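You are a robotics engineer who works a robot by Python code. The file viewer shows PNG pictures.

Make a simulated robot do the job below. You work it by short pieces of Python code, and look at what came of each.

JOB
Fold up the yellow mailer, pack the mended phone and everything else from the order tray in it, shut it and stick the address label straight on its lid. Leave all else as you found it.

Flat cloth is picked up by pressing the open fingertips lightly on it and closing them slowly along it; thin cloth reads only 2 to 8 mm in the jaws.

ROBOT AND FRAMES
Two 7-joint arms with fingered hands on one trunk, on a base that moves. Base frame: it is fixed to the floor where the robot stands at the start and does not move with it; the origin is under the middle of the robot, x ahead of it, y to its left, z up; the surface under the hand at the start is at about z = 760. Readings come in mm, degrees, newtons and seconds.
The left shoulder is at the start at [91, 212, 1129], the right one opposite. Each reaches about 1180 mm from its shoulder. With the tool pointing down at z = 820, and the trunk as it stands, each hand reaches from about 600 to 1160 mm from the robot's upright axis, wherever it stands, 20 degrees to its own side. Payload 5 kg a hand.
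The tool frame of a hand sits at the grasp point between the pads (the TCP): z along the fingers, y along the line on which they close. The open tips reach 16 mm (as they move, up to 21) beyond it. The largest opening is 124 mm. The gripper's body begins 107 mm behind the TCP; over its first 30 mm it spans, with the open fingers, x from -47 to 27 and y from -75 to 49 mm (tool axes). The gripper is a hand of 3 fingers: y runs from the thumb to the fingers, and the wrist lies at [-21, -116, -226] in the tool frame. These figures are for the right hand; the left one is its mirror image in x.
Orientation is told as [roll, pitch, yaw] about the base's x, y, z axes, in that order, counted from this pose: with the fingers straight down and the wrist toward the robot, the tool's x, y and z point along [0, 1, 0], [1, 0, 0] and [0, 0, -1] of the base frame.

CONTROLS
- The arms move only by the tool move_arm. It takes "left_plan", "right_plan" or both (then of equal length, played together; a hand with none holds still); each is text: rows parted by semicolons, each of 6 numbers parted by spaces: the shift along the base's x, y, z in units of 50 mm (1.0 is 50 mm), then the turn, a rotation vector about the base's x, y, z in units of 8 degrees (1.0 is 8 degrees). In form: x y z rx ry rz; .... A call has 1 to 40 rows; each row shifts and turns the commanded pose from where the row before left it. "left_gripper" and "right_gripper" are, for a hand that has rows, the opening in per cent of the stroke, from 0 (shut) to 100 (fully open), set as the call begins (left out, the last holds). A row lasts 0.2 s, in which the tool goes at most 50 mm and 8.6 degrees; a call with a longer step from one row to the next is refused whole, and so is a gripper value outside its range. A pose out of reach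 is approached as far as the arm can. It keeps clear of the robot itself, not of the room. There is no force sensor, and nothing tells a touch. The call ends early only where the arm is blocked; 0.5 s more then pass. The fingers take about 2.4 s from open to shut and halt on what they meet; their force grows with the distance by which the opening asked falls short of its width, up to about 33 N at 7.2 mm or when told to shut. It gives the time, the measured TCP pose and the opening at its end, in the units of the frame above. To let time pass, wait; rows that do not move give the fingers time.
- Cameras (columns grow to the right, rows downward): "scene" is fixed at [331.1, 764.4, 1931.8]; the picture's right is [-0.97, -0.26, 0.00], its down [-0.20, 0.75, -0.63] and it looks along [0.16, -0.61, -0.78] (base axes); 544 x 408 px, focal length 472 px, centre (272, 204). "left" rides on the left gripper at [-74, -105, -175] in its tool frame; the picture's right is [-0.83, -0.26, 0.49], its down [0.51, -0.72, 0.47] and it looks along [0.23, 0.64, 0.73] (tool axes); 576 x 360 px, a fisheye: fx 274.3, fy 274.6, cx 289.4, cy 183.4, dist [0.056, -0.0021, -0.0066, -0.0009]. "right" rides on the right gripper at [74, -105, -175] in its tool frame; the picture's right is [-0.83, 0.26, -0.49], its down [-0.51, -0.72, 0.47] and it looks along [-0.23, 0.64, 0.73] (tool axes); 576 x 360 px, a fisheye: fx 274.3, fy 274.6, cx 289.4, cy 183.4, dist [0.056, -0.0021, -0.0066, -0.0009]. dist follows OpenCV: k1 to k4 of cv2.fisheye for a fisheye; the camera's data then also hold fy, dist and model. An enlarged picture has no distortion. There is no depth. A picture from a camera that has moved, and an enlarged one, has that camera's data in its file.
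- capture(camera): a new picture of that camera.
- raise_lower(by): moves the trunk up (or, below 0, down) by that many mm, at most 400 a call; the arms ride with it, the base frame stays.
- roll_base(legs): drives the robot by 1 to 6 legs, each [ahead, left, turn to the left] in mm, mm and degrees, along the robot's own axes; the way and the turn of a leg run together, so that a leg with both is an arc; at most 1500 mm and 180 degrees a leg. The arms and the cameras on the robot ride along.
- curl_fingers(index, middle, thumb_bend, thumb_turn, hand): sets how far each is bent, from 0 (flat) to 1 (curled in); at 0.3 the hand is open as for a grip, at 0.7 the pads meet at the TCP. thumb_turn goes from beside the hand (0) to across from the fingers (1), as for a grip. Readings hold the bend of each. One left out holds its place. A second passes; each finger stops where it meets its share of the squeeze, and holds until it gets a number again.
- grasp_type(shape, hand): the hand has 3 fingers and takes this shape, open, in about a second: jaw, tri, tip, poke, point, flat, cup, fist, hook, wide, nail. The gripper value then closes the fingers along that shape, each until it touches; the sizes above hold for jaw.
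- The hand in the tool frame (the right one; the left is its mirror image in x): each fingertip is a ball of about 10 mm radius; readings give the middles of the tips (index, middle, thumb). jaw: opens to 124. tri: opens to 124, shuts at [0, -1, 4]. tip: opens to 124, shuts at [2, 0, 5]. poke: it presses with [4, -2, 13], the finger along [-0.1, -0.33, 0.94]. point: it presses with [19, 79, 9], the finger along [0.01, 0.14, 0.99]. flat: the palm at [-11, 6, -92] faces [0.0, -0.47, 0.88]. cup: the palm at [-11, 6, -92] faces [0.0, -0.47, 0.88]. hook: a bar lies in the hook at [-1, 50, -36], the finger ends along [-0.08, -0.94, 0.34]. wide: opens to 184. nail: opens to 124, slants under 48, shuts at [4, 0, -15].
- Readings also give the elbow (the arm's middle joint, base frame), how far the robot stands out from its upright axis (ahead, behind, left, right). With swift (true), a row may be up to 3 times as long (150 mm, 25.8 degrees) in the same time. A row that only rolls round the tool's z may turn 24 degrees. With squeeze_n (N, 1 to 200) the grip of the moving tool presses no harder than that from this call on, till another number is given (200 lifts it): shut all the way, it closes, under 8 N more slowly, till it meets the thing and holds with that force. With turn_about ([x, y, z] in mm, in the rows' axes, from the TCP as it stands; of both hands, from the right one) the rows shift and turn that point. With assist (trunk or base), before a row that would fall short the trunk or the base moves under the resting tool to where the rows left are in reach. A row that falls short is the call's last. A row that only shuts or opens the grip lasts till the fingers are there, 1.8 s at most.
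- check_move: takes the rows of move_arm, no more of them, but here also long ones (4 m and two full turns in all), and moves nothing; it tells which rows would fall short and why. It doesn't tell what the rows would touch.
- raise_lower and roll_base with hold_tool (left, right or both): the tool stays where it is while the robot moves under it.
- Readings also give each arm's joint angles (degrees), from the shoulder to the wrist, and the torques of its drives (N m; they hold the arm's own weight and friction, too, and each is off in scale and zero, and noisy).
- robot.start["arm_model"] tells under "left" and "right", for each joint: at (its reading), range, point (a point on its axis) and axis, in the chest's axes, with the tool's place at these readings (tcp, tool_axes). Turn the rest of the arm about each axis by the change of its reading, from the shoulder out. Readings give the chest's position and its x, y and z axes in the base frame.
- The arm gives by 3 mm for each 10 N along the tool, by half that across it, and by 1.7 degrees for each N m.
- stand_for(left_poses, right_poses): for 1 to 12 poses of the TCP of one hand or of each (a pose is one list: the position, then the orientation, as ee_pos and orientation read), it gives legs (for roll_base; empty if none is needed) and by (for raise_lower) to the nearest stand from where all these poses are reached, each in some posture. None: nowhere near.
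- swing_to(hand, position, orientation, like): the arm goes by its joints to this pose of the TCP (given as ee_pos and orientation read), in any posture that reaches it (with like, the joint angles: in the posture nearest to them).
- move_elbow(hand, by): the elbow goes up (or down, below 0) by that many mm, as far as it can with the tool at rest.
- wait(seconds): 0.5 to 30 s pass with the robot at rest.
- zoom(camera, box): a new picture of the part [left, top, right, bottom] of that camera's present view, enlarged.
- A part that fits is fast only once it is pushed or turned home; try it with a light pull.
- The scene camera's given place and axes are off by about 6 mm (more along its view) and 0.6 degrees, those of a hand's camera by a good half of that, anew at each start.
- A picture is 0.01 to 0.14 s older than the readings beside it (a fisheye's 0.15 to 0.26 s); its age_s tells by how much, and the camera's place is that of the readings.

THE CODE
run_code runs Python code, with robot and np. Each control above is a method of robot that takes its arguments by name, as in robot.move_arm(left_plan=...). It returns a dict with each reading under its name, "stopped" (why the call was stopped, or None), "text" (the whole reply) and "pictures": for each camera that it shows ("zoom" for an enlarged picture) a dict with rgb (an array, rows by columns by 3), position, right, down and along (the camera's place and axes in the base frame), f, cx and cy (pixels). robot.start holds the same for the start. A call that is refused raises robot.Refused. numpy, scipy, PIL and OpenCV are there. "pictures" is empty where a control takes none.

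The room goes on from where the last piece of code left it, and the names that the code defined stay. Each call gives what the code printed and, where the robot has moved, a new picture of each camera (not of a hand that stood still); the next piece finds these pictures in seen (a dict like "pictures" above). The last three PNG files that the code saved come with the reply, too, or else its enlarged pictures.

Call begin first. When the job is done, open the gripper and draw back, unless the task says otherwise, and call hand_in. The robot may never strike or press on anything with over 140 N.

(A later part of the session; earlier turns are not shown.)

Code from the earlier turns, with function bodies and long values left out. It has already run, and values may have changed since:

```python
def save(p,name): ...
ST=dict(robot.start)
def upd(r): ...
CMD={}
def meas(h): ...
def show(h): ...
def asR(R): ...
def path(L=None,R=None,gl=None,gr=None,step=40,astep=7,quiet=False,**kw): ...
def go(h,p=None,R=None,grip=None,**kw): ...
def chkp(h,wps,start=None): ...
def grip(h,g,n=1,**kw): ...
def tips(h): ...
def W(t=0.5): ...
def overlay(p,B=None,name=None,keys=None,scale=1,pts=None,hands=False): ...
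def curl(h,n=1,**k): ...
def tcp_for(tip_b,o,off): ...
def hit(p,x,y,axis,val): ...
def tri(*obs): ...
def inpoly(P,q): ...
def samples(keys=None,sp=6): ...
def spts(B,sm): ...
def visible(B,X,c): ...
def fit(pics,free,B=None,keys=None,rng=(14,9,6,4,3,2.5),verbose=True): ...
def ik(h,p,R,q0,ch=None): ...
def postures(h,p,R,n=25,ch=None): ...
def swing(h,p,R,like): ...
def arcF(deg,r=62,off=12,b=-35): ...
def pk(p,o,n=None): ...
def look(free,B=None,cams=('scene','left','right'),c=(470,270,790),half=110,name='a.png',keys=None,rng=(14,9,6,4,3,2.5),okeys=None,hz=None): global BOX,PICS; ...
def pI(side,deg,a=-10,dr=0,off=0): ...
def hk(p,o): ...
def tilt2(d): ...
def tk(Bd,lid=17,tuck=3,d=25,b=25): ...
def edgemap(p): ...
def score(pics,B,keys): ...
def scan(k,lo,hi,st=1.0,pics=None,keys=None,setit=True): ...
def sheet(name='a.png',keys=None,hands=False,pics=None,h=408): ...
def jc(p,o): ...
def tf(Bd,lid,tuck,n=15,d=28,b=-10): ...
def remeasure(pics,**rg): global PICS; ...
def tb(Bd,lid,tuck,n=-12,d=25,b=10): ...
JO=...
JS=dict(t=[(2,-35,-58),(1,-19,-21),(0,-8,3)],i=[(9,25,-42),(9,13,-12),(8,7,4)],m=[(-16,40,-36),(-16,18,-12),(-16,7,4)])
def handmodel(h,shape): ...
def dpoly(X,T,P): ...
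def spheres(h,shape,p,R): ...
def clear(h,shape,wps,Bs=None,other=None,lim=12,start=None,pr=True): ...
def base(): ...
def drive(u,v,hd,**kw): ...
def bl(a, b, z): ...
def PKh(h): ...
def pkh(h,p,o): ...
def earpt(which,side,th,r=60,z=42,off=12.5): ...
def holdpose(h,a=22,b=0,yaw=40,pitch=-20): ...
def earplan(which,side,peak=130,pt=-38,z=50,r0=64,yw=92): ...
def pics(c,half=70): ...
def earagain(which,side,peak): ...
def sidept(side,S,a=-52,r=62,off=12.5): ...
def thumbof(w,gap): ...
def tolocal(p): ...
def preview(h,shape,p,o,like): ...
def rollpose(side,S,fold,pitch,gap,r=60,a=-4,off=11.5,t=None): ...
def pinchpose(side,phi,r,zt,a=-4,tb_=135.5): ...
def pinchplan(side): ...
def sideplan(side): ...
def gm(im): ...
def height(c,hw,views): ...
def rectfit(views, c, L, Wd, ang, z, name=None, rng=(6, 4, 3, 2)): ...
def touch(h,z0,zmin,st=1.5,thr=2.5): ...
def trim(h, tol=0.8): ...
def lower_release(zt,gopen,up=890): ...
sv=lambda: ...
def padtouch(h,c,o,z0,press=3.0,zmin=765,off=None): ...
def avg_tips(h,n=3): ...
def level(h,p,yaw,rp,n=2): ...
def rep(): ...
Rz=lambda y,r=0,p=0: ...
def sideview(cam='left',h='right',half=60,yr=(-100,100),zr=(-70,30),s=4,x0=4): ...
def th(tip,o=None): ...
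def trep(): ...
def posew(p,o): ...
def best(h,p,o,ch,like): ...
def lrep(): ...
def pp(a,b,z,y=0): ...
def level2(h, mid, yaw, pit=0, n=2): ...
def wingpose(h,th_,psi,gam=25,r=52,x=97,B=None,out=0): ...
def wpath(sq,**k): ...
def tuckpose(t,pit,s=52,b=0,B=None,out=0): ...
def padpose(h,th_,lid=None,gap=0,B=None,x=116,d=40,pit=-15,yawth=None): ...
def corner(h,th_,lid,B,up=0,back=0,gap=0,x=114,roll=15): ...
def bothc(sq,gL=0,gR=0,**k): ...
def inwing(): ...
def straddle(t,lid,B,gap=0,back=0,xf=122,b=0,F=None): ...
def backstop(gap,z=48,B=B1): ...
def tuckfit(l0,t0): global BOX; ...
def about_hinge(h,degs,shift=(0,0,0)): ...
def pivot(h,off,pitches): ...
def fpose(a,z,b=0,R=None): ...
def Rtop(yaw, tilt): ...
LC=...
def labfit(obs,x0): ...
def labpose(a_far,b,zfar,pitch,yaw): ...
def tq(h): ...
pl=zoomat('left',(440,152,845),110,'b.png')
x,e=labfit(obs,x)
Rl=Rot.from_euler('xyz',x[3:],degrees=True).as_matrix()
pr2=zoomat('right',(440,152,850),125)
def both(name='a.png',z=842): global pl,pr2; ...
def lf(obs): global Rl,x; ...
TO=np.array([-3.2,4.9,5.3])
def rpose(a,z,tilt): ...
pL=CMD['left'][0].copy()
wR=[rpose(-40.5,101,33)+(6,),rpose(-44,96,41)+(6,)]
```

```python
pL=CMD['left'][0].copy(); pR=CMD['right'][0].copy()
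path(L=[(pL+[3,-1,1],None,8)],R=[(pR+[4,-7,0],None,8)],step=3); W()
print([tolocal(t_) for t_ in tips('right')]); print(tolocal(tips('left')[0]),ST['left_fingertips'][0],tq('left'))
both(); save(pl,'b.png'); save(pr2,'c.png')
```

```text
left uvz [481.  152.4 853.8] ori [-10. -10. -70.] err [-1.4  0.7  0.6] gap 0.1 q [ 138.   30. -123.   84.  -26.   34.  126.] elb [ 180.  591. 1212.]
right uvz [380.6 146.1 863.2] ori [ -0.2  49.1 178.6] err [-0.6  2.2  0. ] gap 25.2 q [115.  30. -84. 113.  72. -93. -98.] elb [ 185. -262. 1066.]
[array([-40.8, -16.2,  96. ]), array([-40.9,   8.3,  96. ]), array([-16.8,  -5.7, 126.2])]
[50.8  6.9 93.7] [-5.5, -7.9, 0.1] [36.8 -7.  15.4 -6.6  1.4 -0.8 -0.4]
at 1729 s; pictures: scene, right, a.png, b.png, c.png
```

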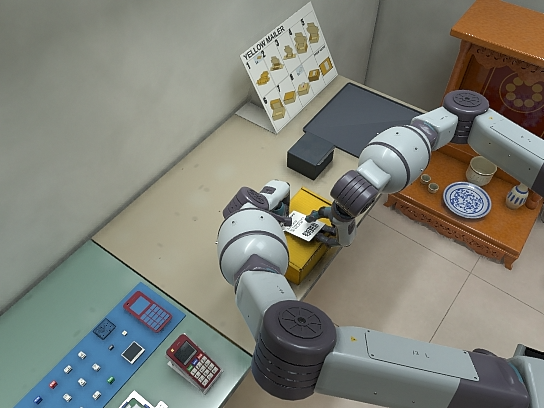

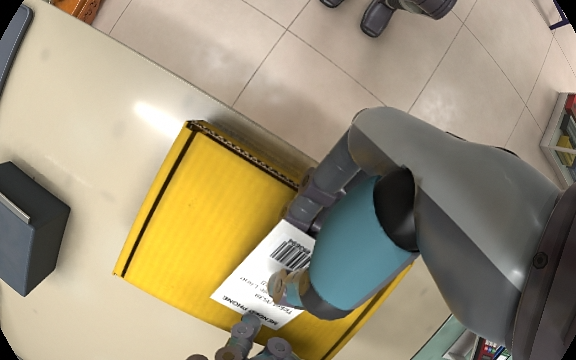

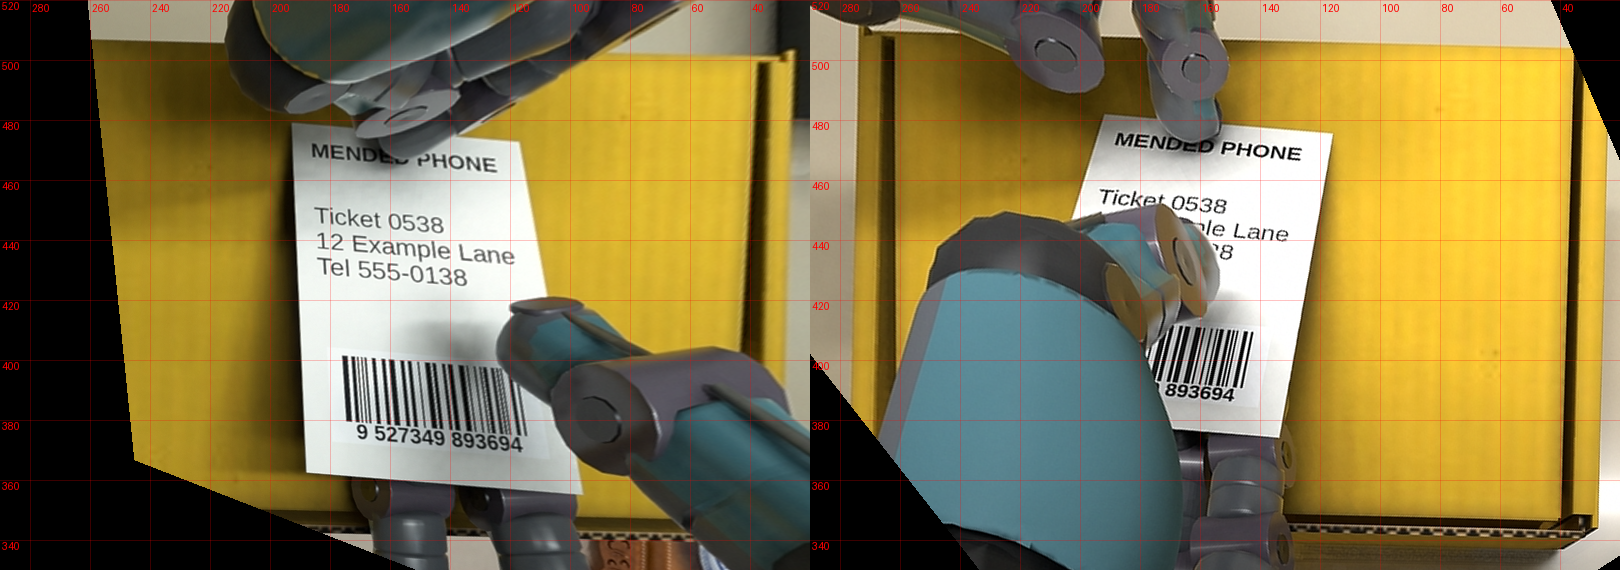

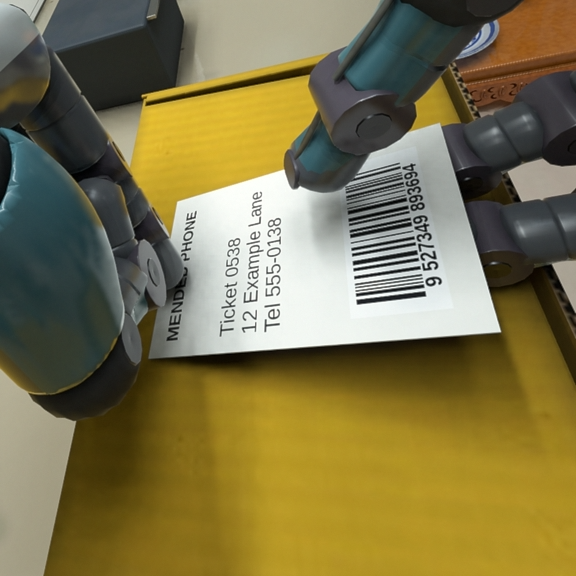

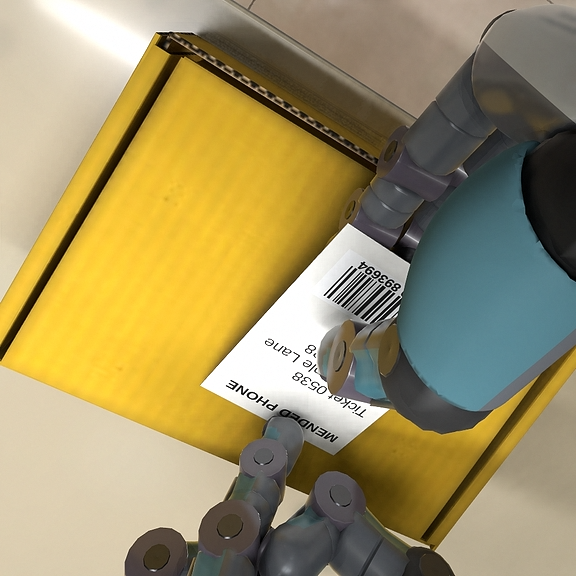

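```python
lf([('FR',pl,177,201),('NL',pl,500,333),('FL',pl,149,358),('NR',pl,441,124),('FL',pr2,336,455),('FR',pr2,200,385),('NR',pr2,348,223)])
print(JO,JS)
for o in ([0,0,-85],[-8,0,-85],[8,0,-85],[0,-8,-85],[0,8,-85]):
    Rm=asR(o); print(o,'x',Rm[:,0].round(2),'y',Rm[:,1].round(2), chkp('left',[(bl(54,0,115),o),(bl(54,0,97),o)]))
print([ (j['range']) for j in robot.start['arm_model']['left']['joints']] if 'joints' in robot.start['arm_model']['left'] else robot.start['arm_model']['left'].keys())
```

```text
[421.8 158.6 857.5  -0.2  15.4  -4.6] [1.  0.5 1.  1.2 1.  1.2 1.7]
FL [56.8 41.3 82.2]
FR [ 52.6 -35.   82.5]
NL [-53.3  47.5 112.6]
NR [-57.6 -28.8 112.8]
{'t': [(2, -53, -63), (1, -68, -23), (0, -72, 2)], 'i': [(9, 54, -45), (9, 65, -14), (9, 71, 4)], 'm': [(-16, 77, -50), (-16, 78, -14), (-16, 72, 5)]} {'t': [(2, -35, -58), (1, -19, -21), (0, -8, 3)], 'i': [(9, 25, -42), (9, 13, -12), (8, 7, 4)], 'm': [(-16, 40, -36), (-16, 18, -12), (-16, 7, 4)]}
[0, 0, -85] x [1.  0.1 0. ] y [ 0.1 -1.   0. ] every row is in reach
[-8, 0, -85] x [ 1.   0.1 -0.1] y [ 0.1 -1.   0. ] every row is in reach
[8, 0, -85] x [1.  0.1 0.1] y [ 0.1 -1.   0. ] every row is in reach
[0, -8, -85] x [1.  0.1 0. ] y [ 0.1 -1.   0.1] every row is in reach
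[0, 8, -85] x [1.  0.1 0. ] y [ 0.1 -1.  -0.1] every row is in reach
dict_keys(['at', 'range', 'point', 'axis', 'slides', 'tcp', 'tool_axes'])
at 1729 s; pictures: scene
```

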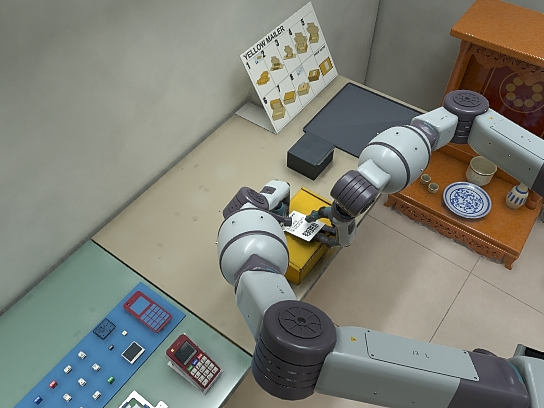

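```python
def rpose(a,b,z,tilt,yaw=-1.4): 
    Rm=Rtop(yaw,tilt); return (bl(a,b,z)-Rm@TO,Rm)
go('left',CMD['left'][0]+[0,0,25],step=5,quiet=True)
wR=[rpose(-41,2,100,33,-2.5)+(5,),rpose(-42,6,103,24,-3.5)+(5,)]
path(R=wR,step=3,astep=2.5); W()
print([tolocal(t_) for t_ in tips('right')])
both(); save(pl,'b.png'); save(pr2,'c.png')
```

```text
right uvz [374.1 157.9 870.4] ori [ -0.1  66.3 176.4] err [-3.1  1.6  0.8] gap 26.1 q [116.  30. -89. 121.  53. -93. -86.] elb [ 193. -255. 1064.]
[array([-45.7,  -4.7, 103.3]), array([-44.7,  19.3, 104.3]), array([-31.7,   6.4, 140.3])]
at 1733 s; pictures: scene, right, left, a.png, b.png, c.png
```

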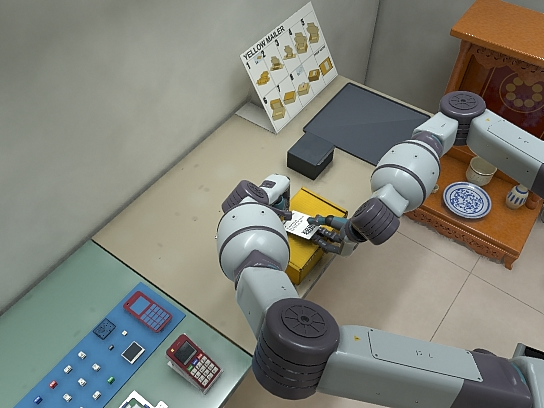

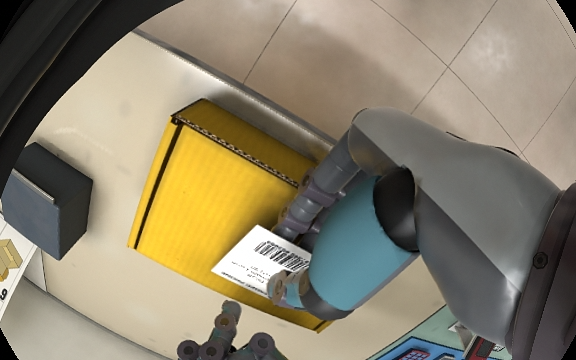

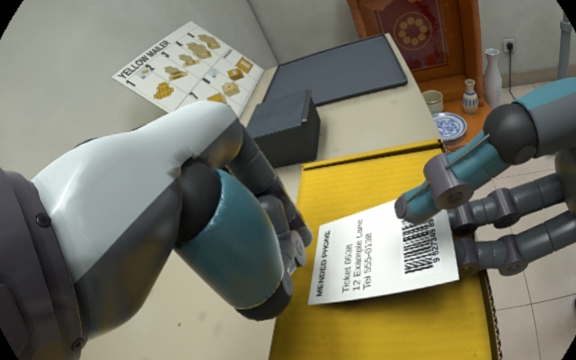

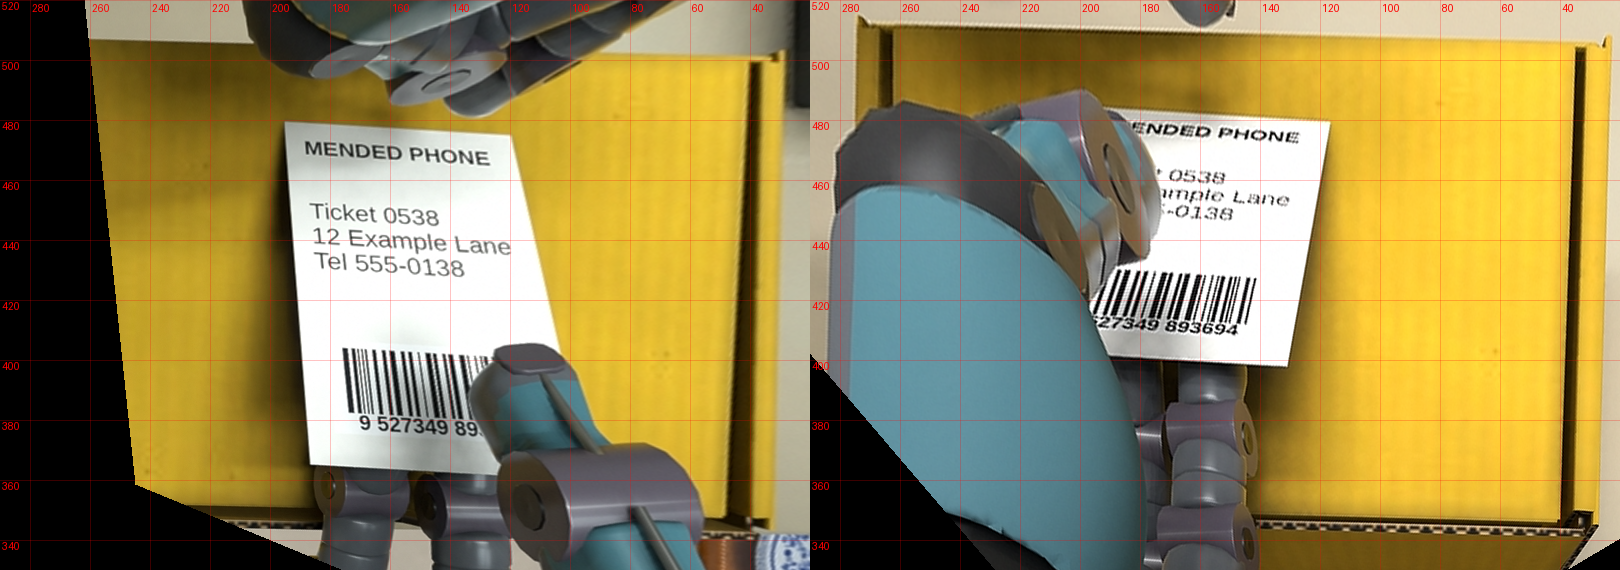

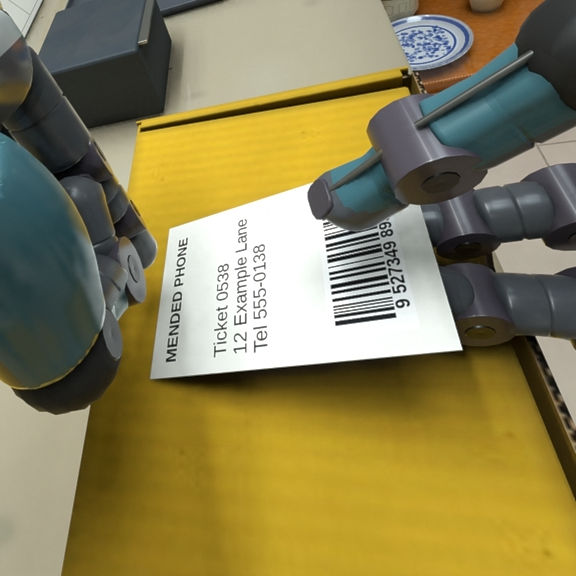

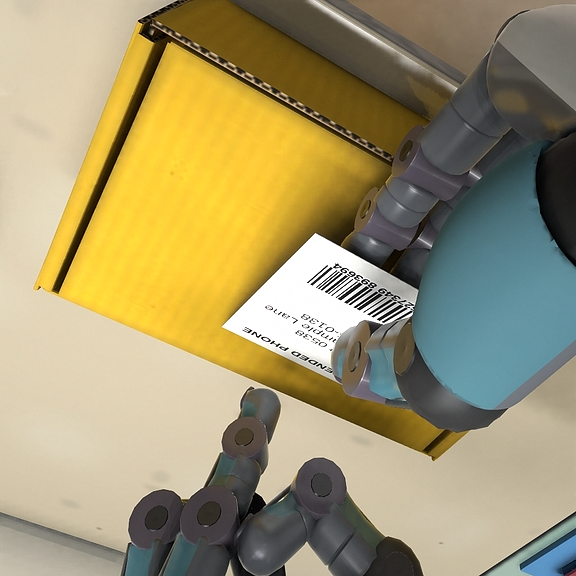

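```python
go('right',CMD['right'][0]+[3,0,-0.5],step=1,quiet=True); W()
upd(robot.curl_fingers(index=0.71,middle=0.71,thumb_bend=0.73,hand='right')); W()
print(ST['right_bend'],ST['right_fingertips']); print([tolocal(t_) for t_ in tips('right')])
both(); save(pl,'b.png'); save(pr2,'c.png')
```

```text
[0.66, 0.71, 0.73, 1.0] [[9.1, 13.1, 6.6], [-14.8, 8.1, 3.3], [1.8, -2.8, 1.0]]
[array([-43.5,  -5.2,  99.3]), array([-43.6,  18.7, 105.4]), array([-41.8,   2. , 116.1])]
at 1736 s; pictures: scene, right, a.png, b.png, c.png
```

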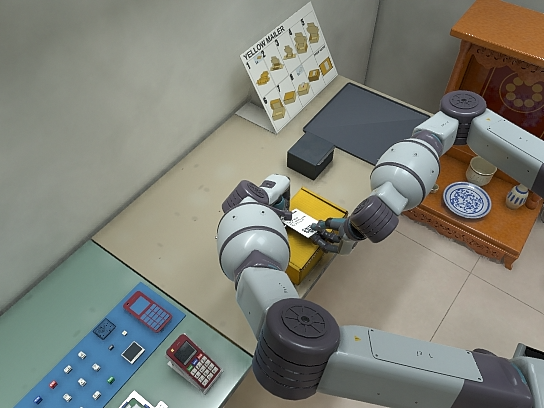

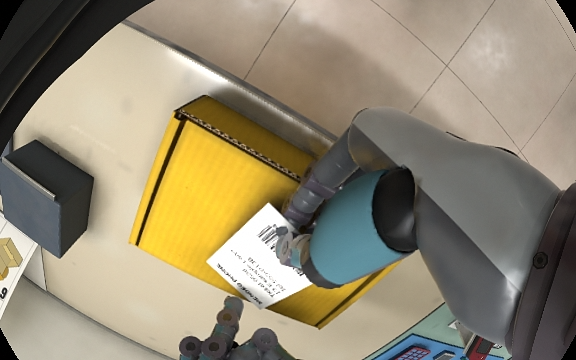

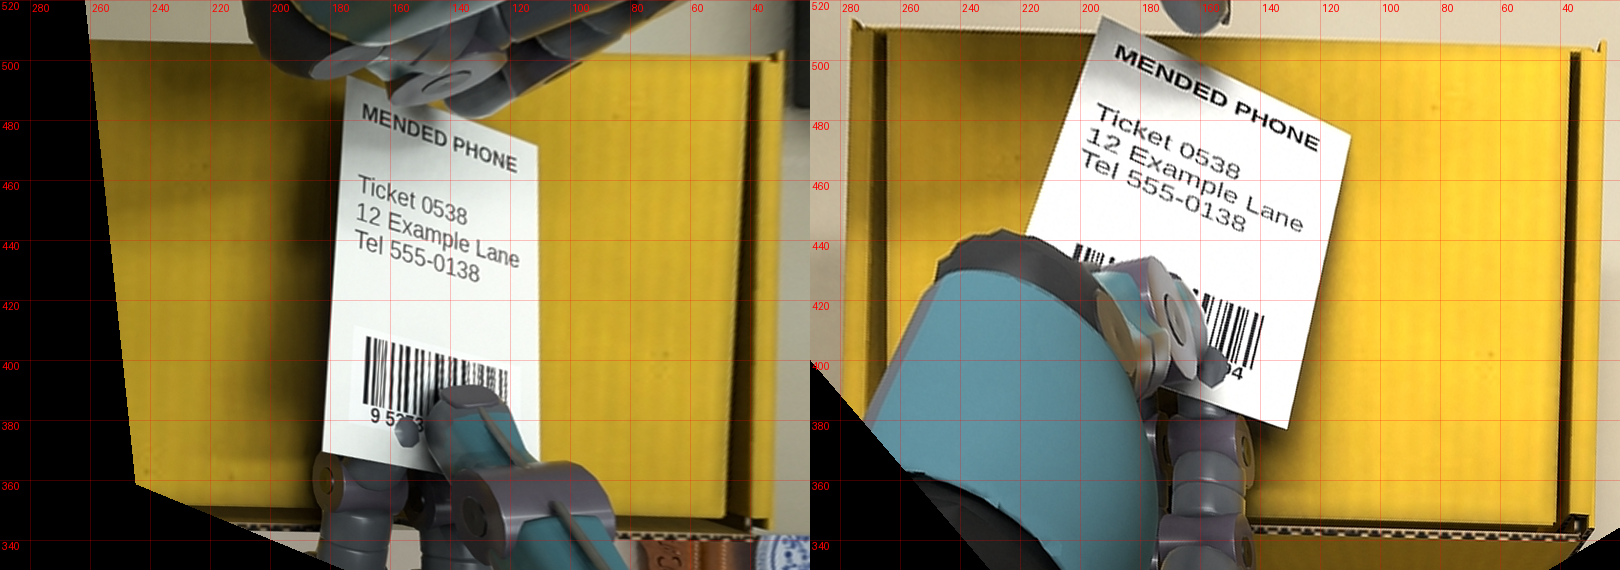

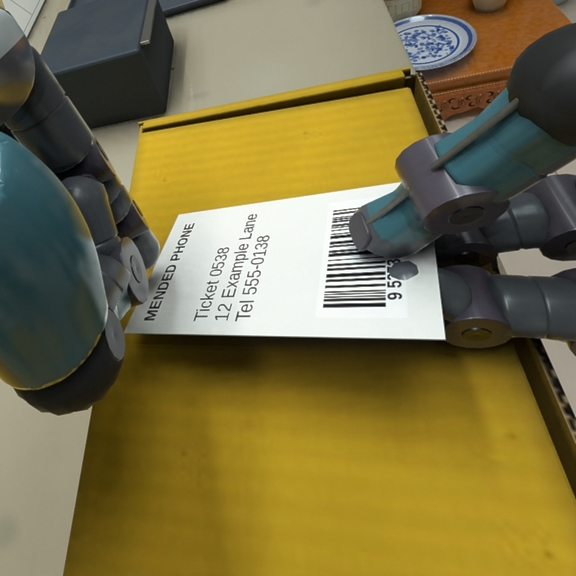

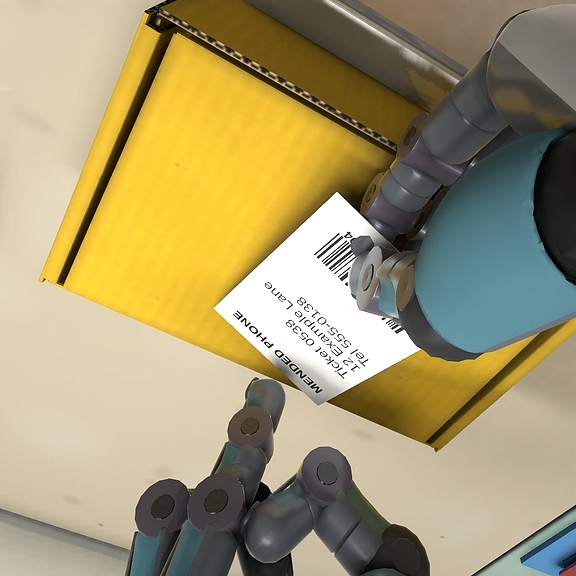

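```python
go('left',CMD['left'][0]+[0,15,25],step=8,quiet=True)
grip('right',0,4,squeeze_n=10); W()
print(ST['right_bend'],ST['right_fingertips']); print([tolocal(t_) for t_ in tips('right')])
both(); save(pl,'b.png'); save(pr2,'c.png')
```

```text
[0.69, 0.71, 0.7, 1.0] [[7.4, 10.4, 5.3], [-15.2, 6.8, 3.6], [0.9, -6.3, 2.9]]
[array([-44. ,  -2.7, 101.1]), array([-43.4,  19.8, 105.2]), array([-39.2,   3.5, 117.4])]
at 1740 s; pictures: scene, left, a.png, b.png, c.png
```

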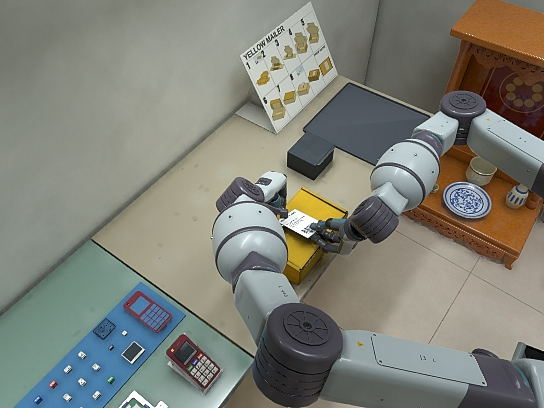

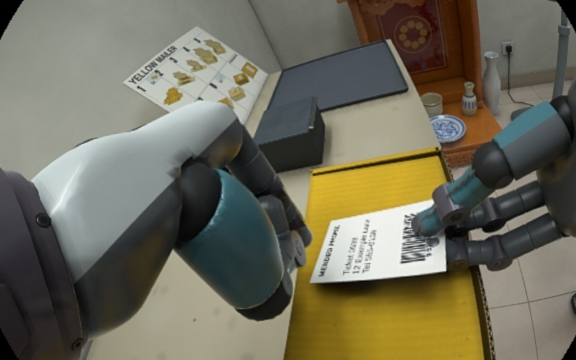

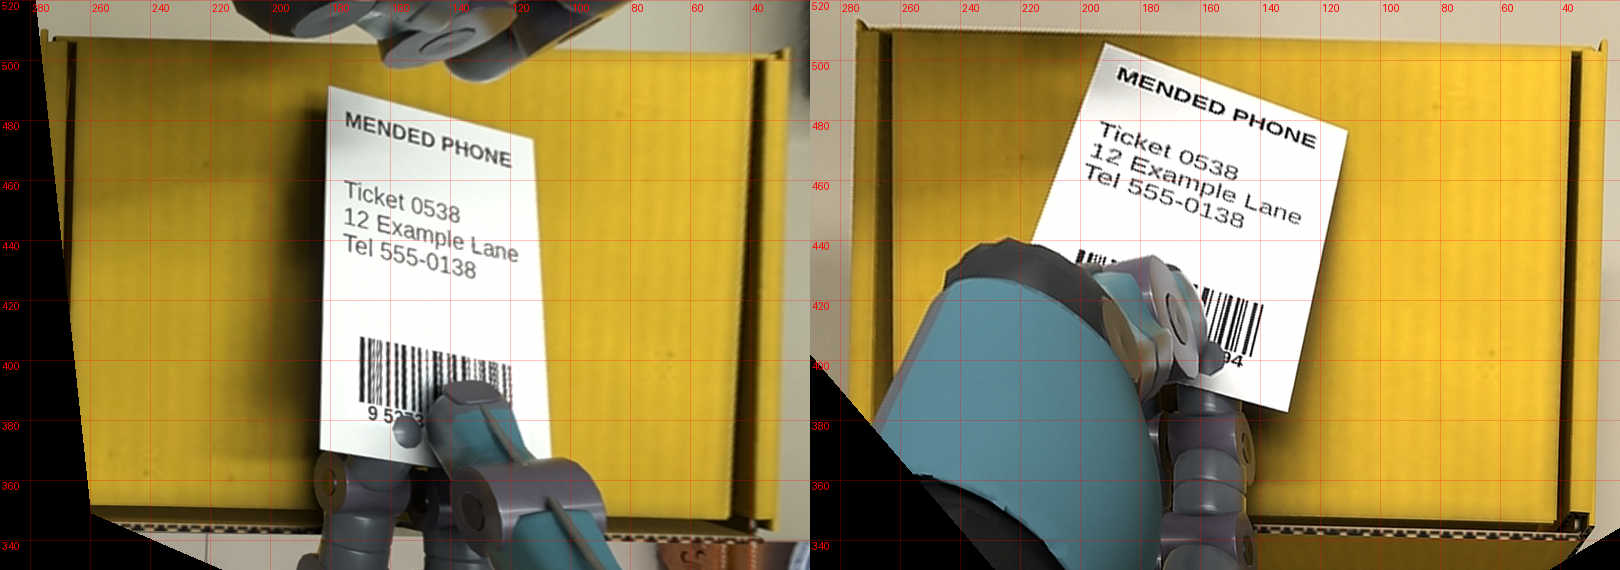

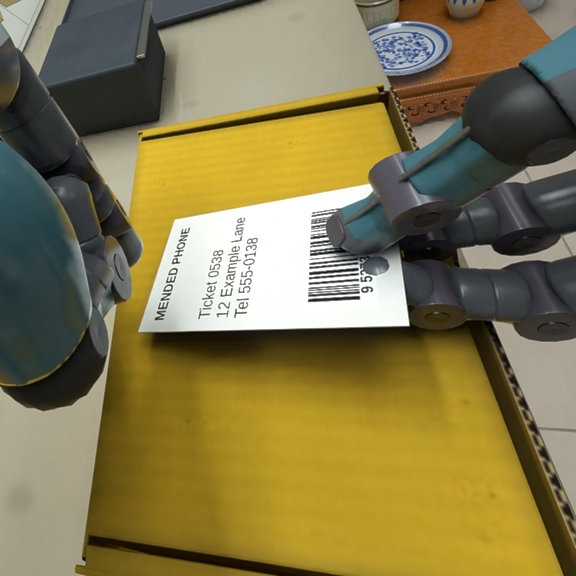

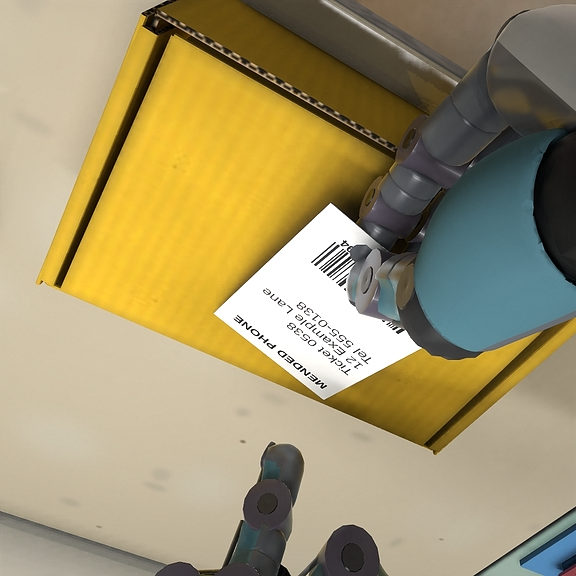

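```python
upd(robot.curl_fingers(index=0.74,middle=0.715,thumb_bend=0.695,hand='right')); W()
print(ST['right_bend'],ST['right_fingertips']); print([tolocal(t_) for t_ in tips('right')])
both(); save(pl,'b.png'); save(pr2,'c.png')
```

```text
[0.7, 0.72, 0.69, 1.0] [[8.1, 8.6, 4.6], [-15.0, 4.1, 2.9], [-1.0, -13.0, 3.9]]
[array([-45. ,  -4.2, 102.1]), array([-44. ,  18.8, 107. ]), array([-36.6,   4.5, 122.2])]
at 1741 s; pictures: scene, right, a.png, b.png, c.png
```

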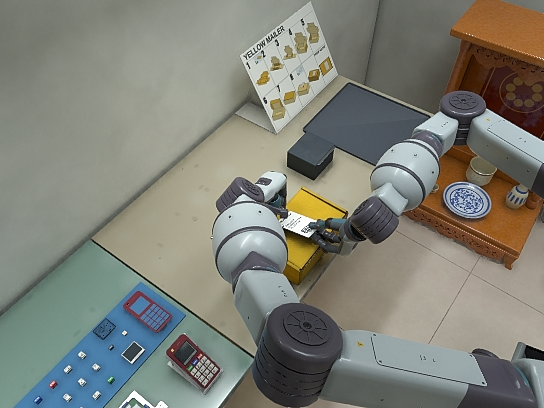

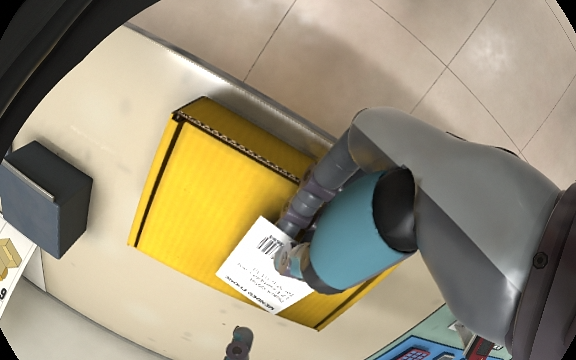

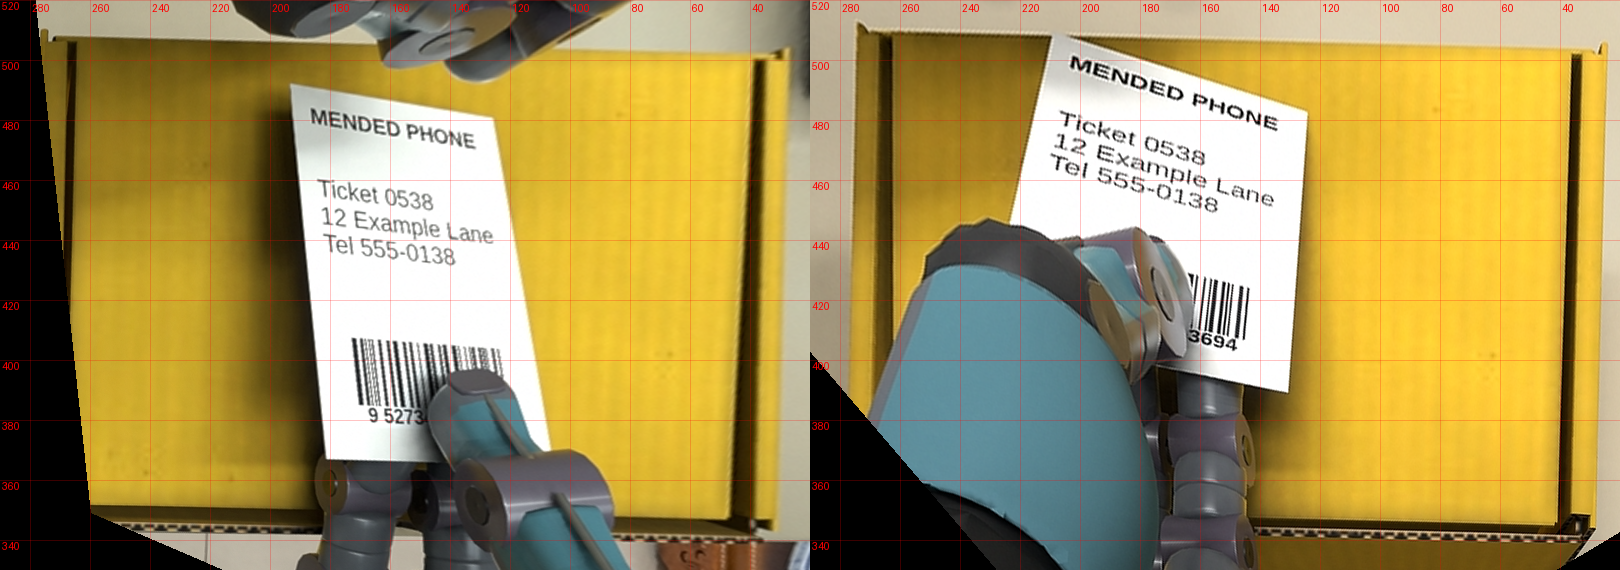

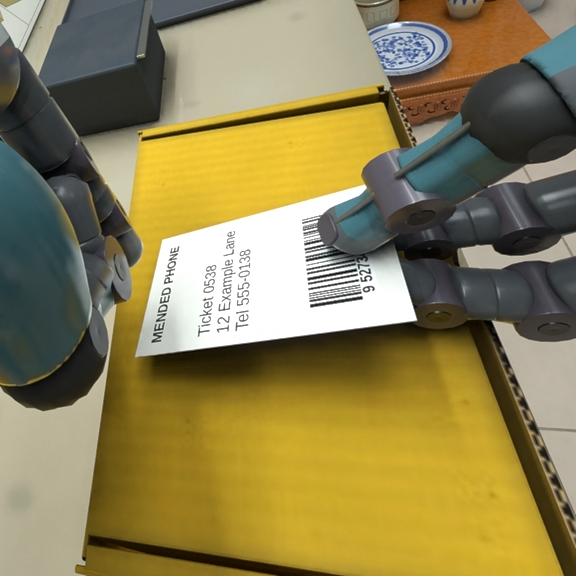

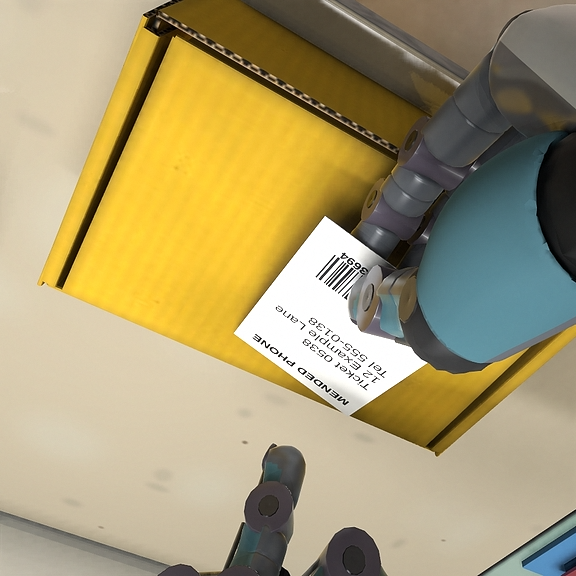

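```python
upd(robot.curl_fingers(index=0.75,middle=0.70,thumb_bend=0.705,hand='right')); W()
print(ST['right_bend'],ST['right_fingertips']); print([tolocal(t_) for t_ in tips('right')])
both(); save(pl,'b.png'); save(pr2,'c.png')
```

```text
[0.71, 0.71, 0.69, 1.0] [[8.8, 5.2, 2.9], [-14.5, 6.3, 3.6], [0.2, -11.4, 3.0]]
[array([-45.2,  -3. , 105.9]), array([-44.3,  20.3, 104.8]), array([-38.1,   5.3, 121.1])]
at 1743 s; pictures: scene, right, a.png, b.png, c.png
```

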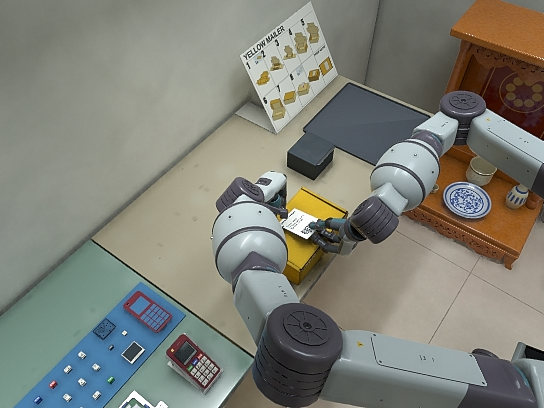

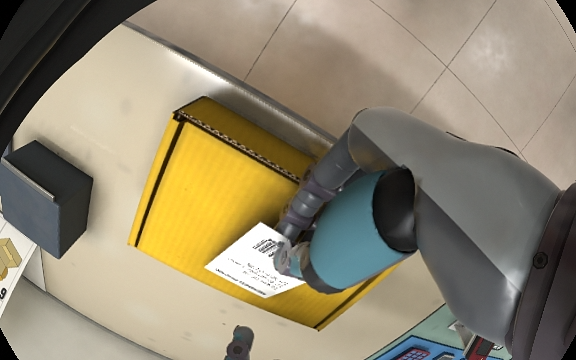

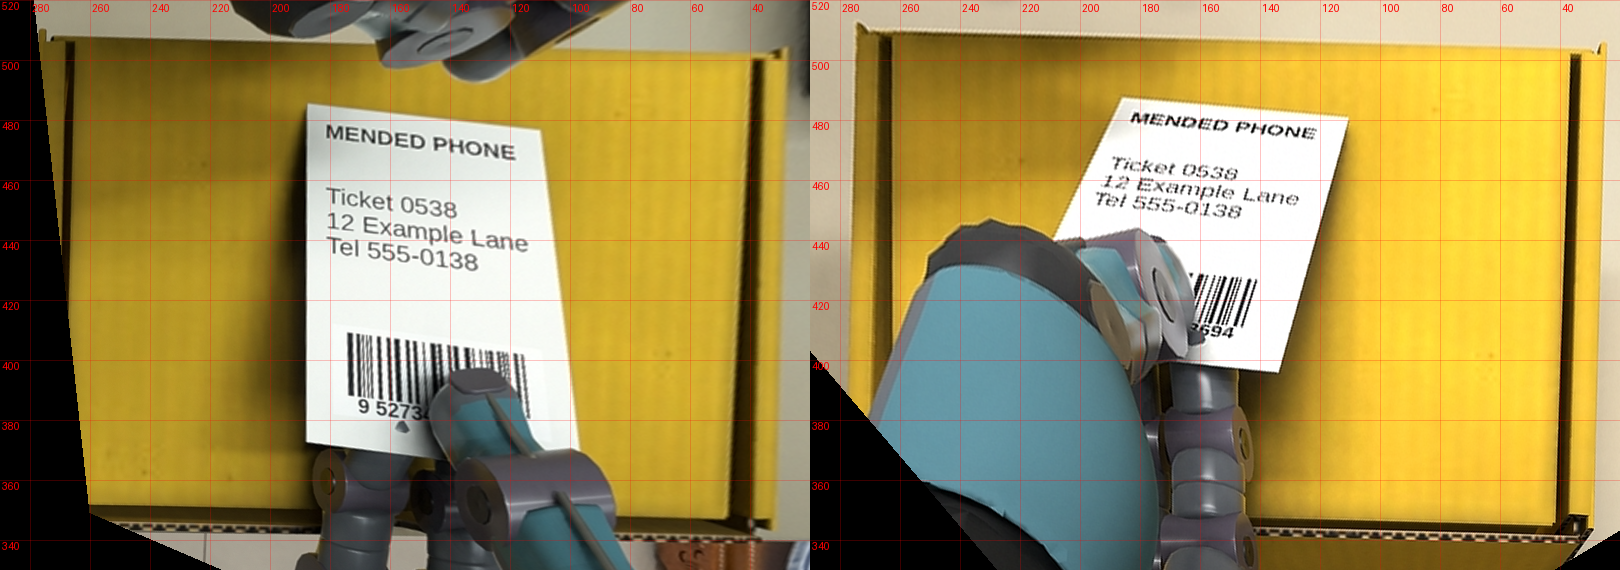

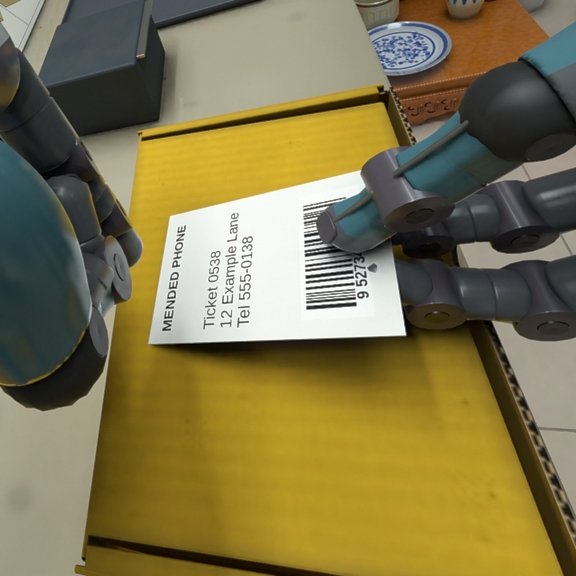

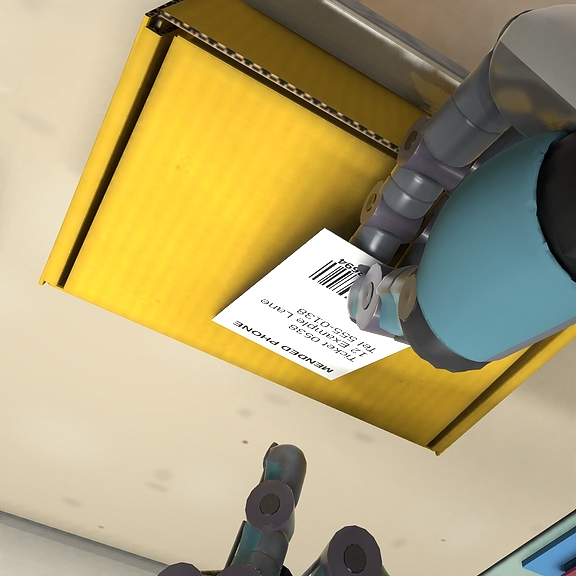

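```python
lf([('FR',pl,170,215),('NL',pl,406,336),('FL',pl,149,344),('FL',pr2,332,380),('FR',pr2,212,321),('NR',pr2,325,228)])
print('BL',tolocal(tri((pl,88,541),(pr2,429,449))[0]),'BR',tolocal(tri((pl,141,141),(pr2,64,289))[0]))
Pm,Rh=meas('right'); LAB_p=Rh.T@(x[:3]-Pm); LAB_R=Rh.T@Rl; print(LAB_p)
dp=CMD['right'][0]-Pm; print('cmd-meas',dp)
w=labpose(62.3,0.8,845,18.5,-1.4); print(w[0]); clear('right',0,[w],lim=15)
path(R=[(CMD['right'][0]+[0,0,4],None),(w[0]+dp*[1,1,0],w[1])],step=2,astep=1); W(); show('right')
Pm,Rh=meas('right')
for k in LC: print(k,tolocal(Pm+Rh@(LAB_p+LAB_R@LC[k])))
both(); save(pl,'b.png'); save(pr2,'c.png')
```

```text
[427.  156.3 860.7  -3.   17.4  -7.9] [1.  0.7 0.8 1.2 0.7 0.7]
FL [62.8 35.8 81.7]
FR [ 55.3 -40.1  85.5]
NL [-45.6  48.3 116. ]
NR [-53.1 -27.7 119.7]
BL [ 82.3 115.6  82.4] BR [  82.2 -113.1   81.5]
[  0.1 -10.4  50.5]
cmd-meas [ 3.4 -2.9 -2.8]
[380.  150.4 875.1]
clear right {'F': (2.0, 'm1', 0), 'lid': (5.1, 'm1', 0), 'tuck': (5.1, 'm1', 0)}
right uvz [382.7 146.5 876.1] ori [ -7.6  65.1 175.2] err [-0.7 -1.   1. ] gap 2.6 q [115.  34. -87. 122.  54. -87. -93.] elb [ 173. -286. 1065.]
right uvz [382.6 146.7 876.2] ori [ -7.5  65.1 175.2] err [-0.8 -0.8  1.1] gap 2.6 q [115.  34. -87. 122.  54. -87. -93.] elb [ 173. -286. 1065.]
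FL [65.4 34.8 86.6]
FR [ 64.9 -41.6  86.6]
NL [-43.2  35.4 122.4]
NR [-43.7 -40.9 122.4]
at 1746 s; pictures: scene, right, a.png, b.png, c.png
```

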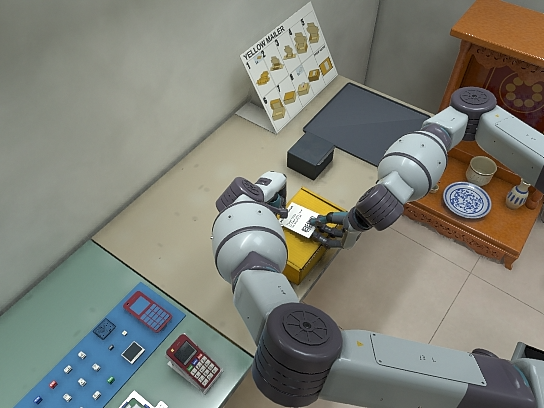

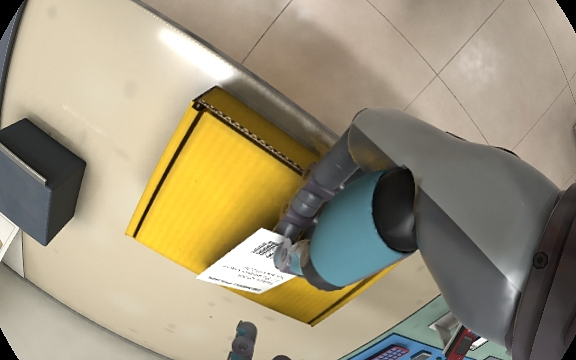

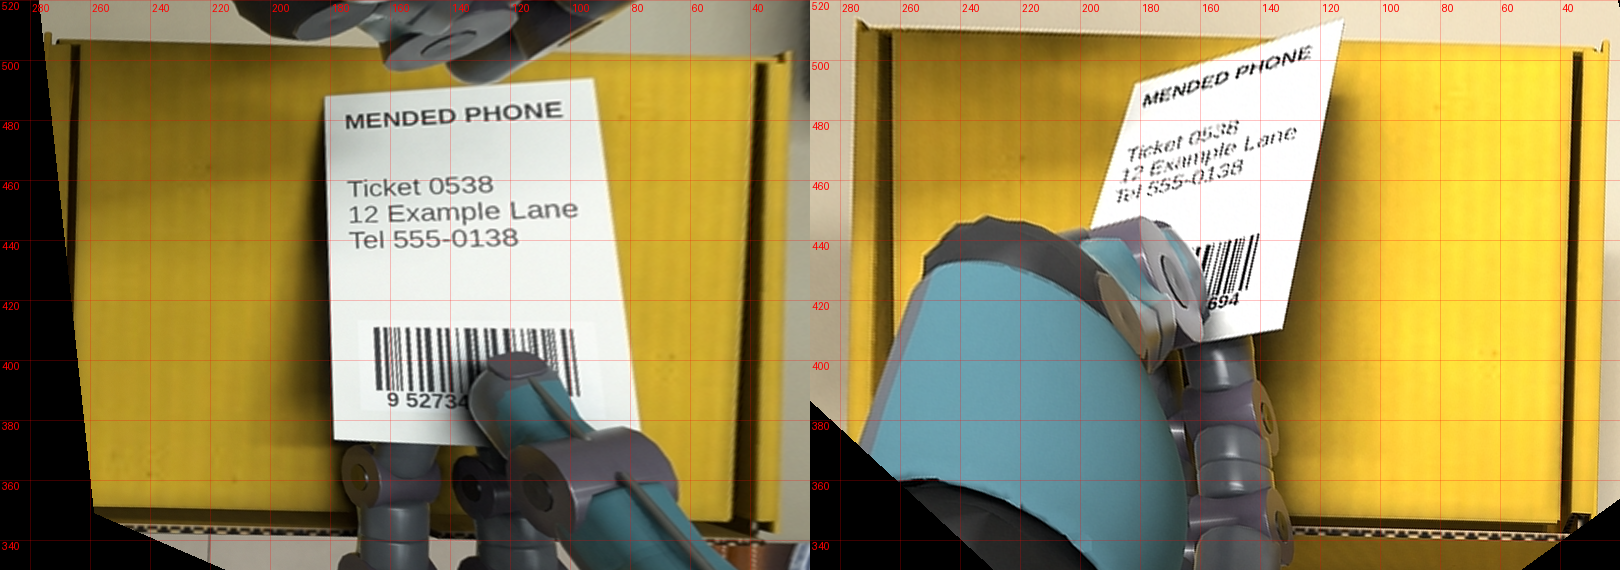

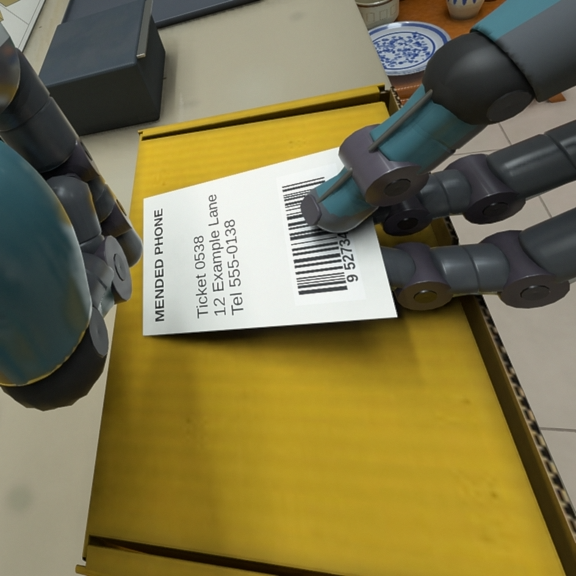

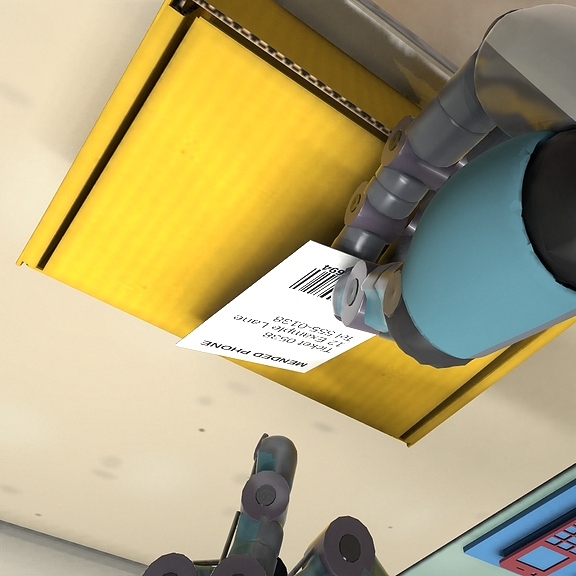

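```python
print(ST['right_bend'],ST['right_fingertips'])
grip('right',0,4,squeeze_n=15); W(1)
print(ST['right_bend'],ST['right_fingertips']); W(2); print(ST['right_bend'],ST['right_fingertips'])
both(); save(pl,'b.png'); save(pr2,'c.png')
```

```text
[0.72, 0.67, 0.7, 1.0] [[8.8, 5.2, 2.9], [-15.9, 11.3, 7.1], [-0.4, -10.1, 4.4]]
[0.71, 0.71, 0.71, 1.0] [[7.1, 7.4, 4.6], [-14.6, 6.8, 5.6], [0.0, -7.6, 2.9]]
[0.71, 0.7, 0.71, 1.0] [[10.0, 6.2, 3.9], [-14.6, 6.8, 5.6], [0.0, -7.6, 2.9]]
at 1750 s; pictures: scene, a.png, b.png, c.png
```

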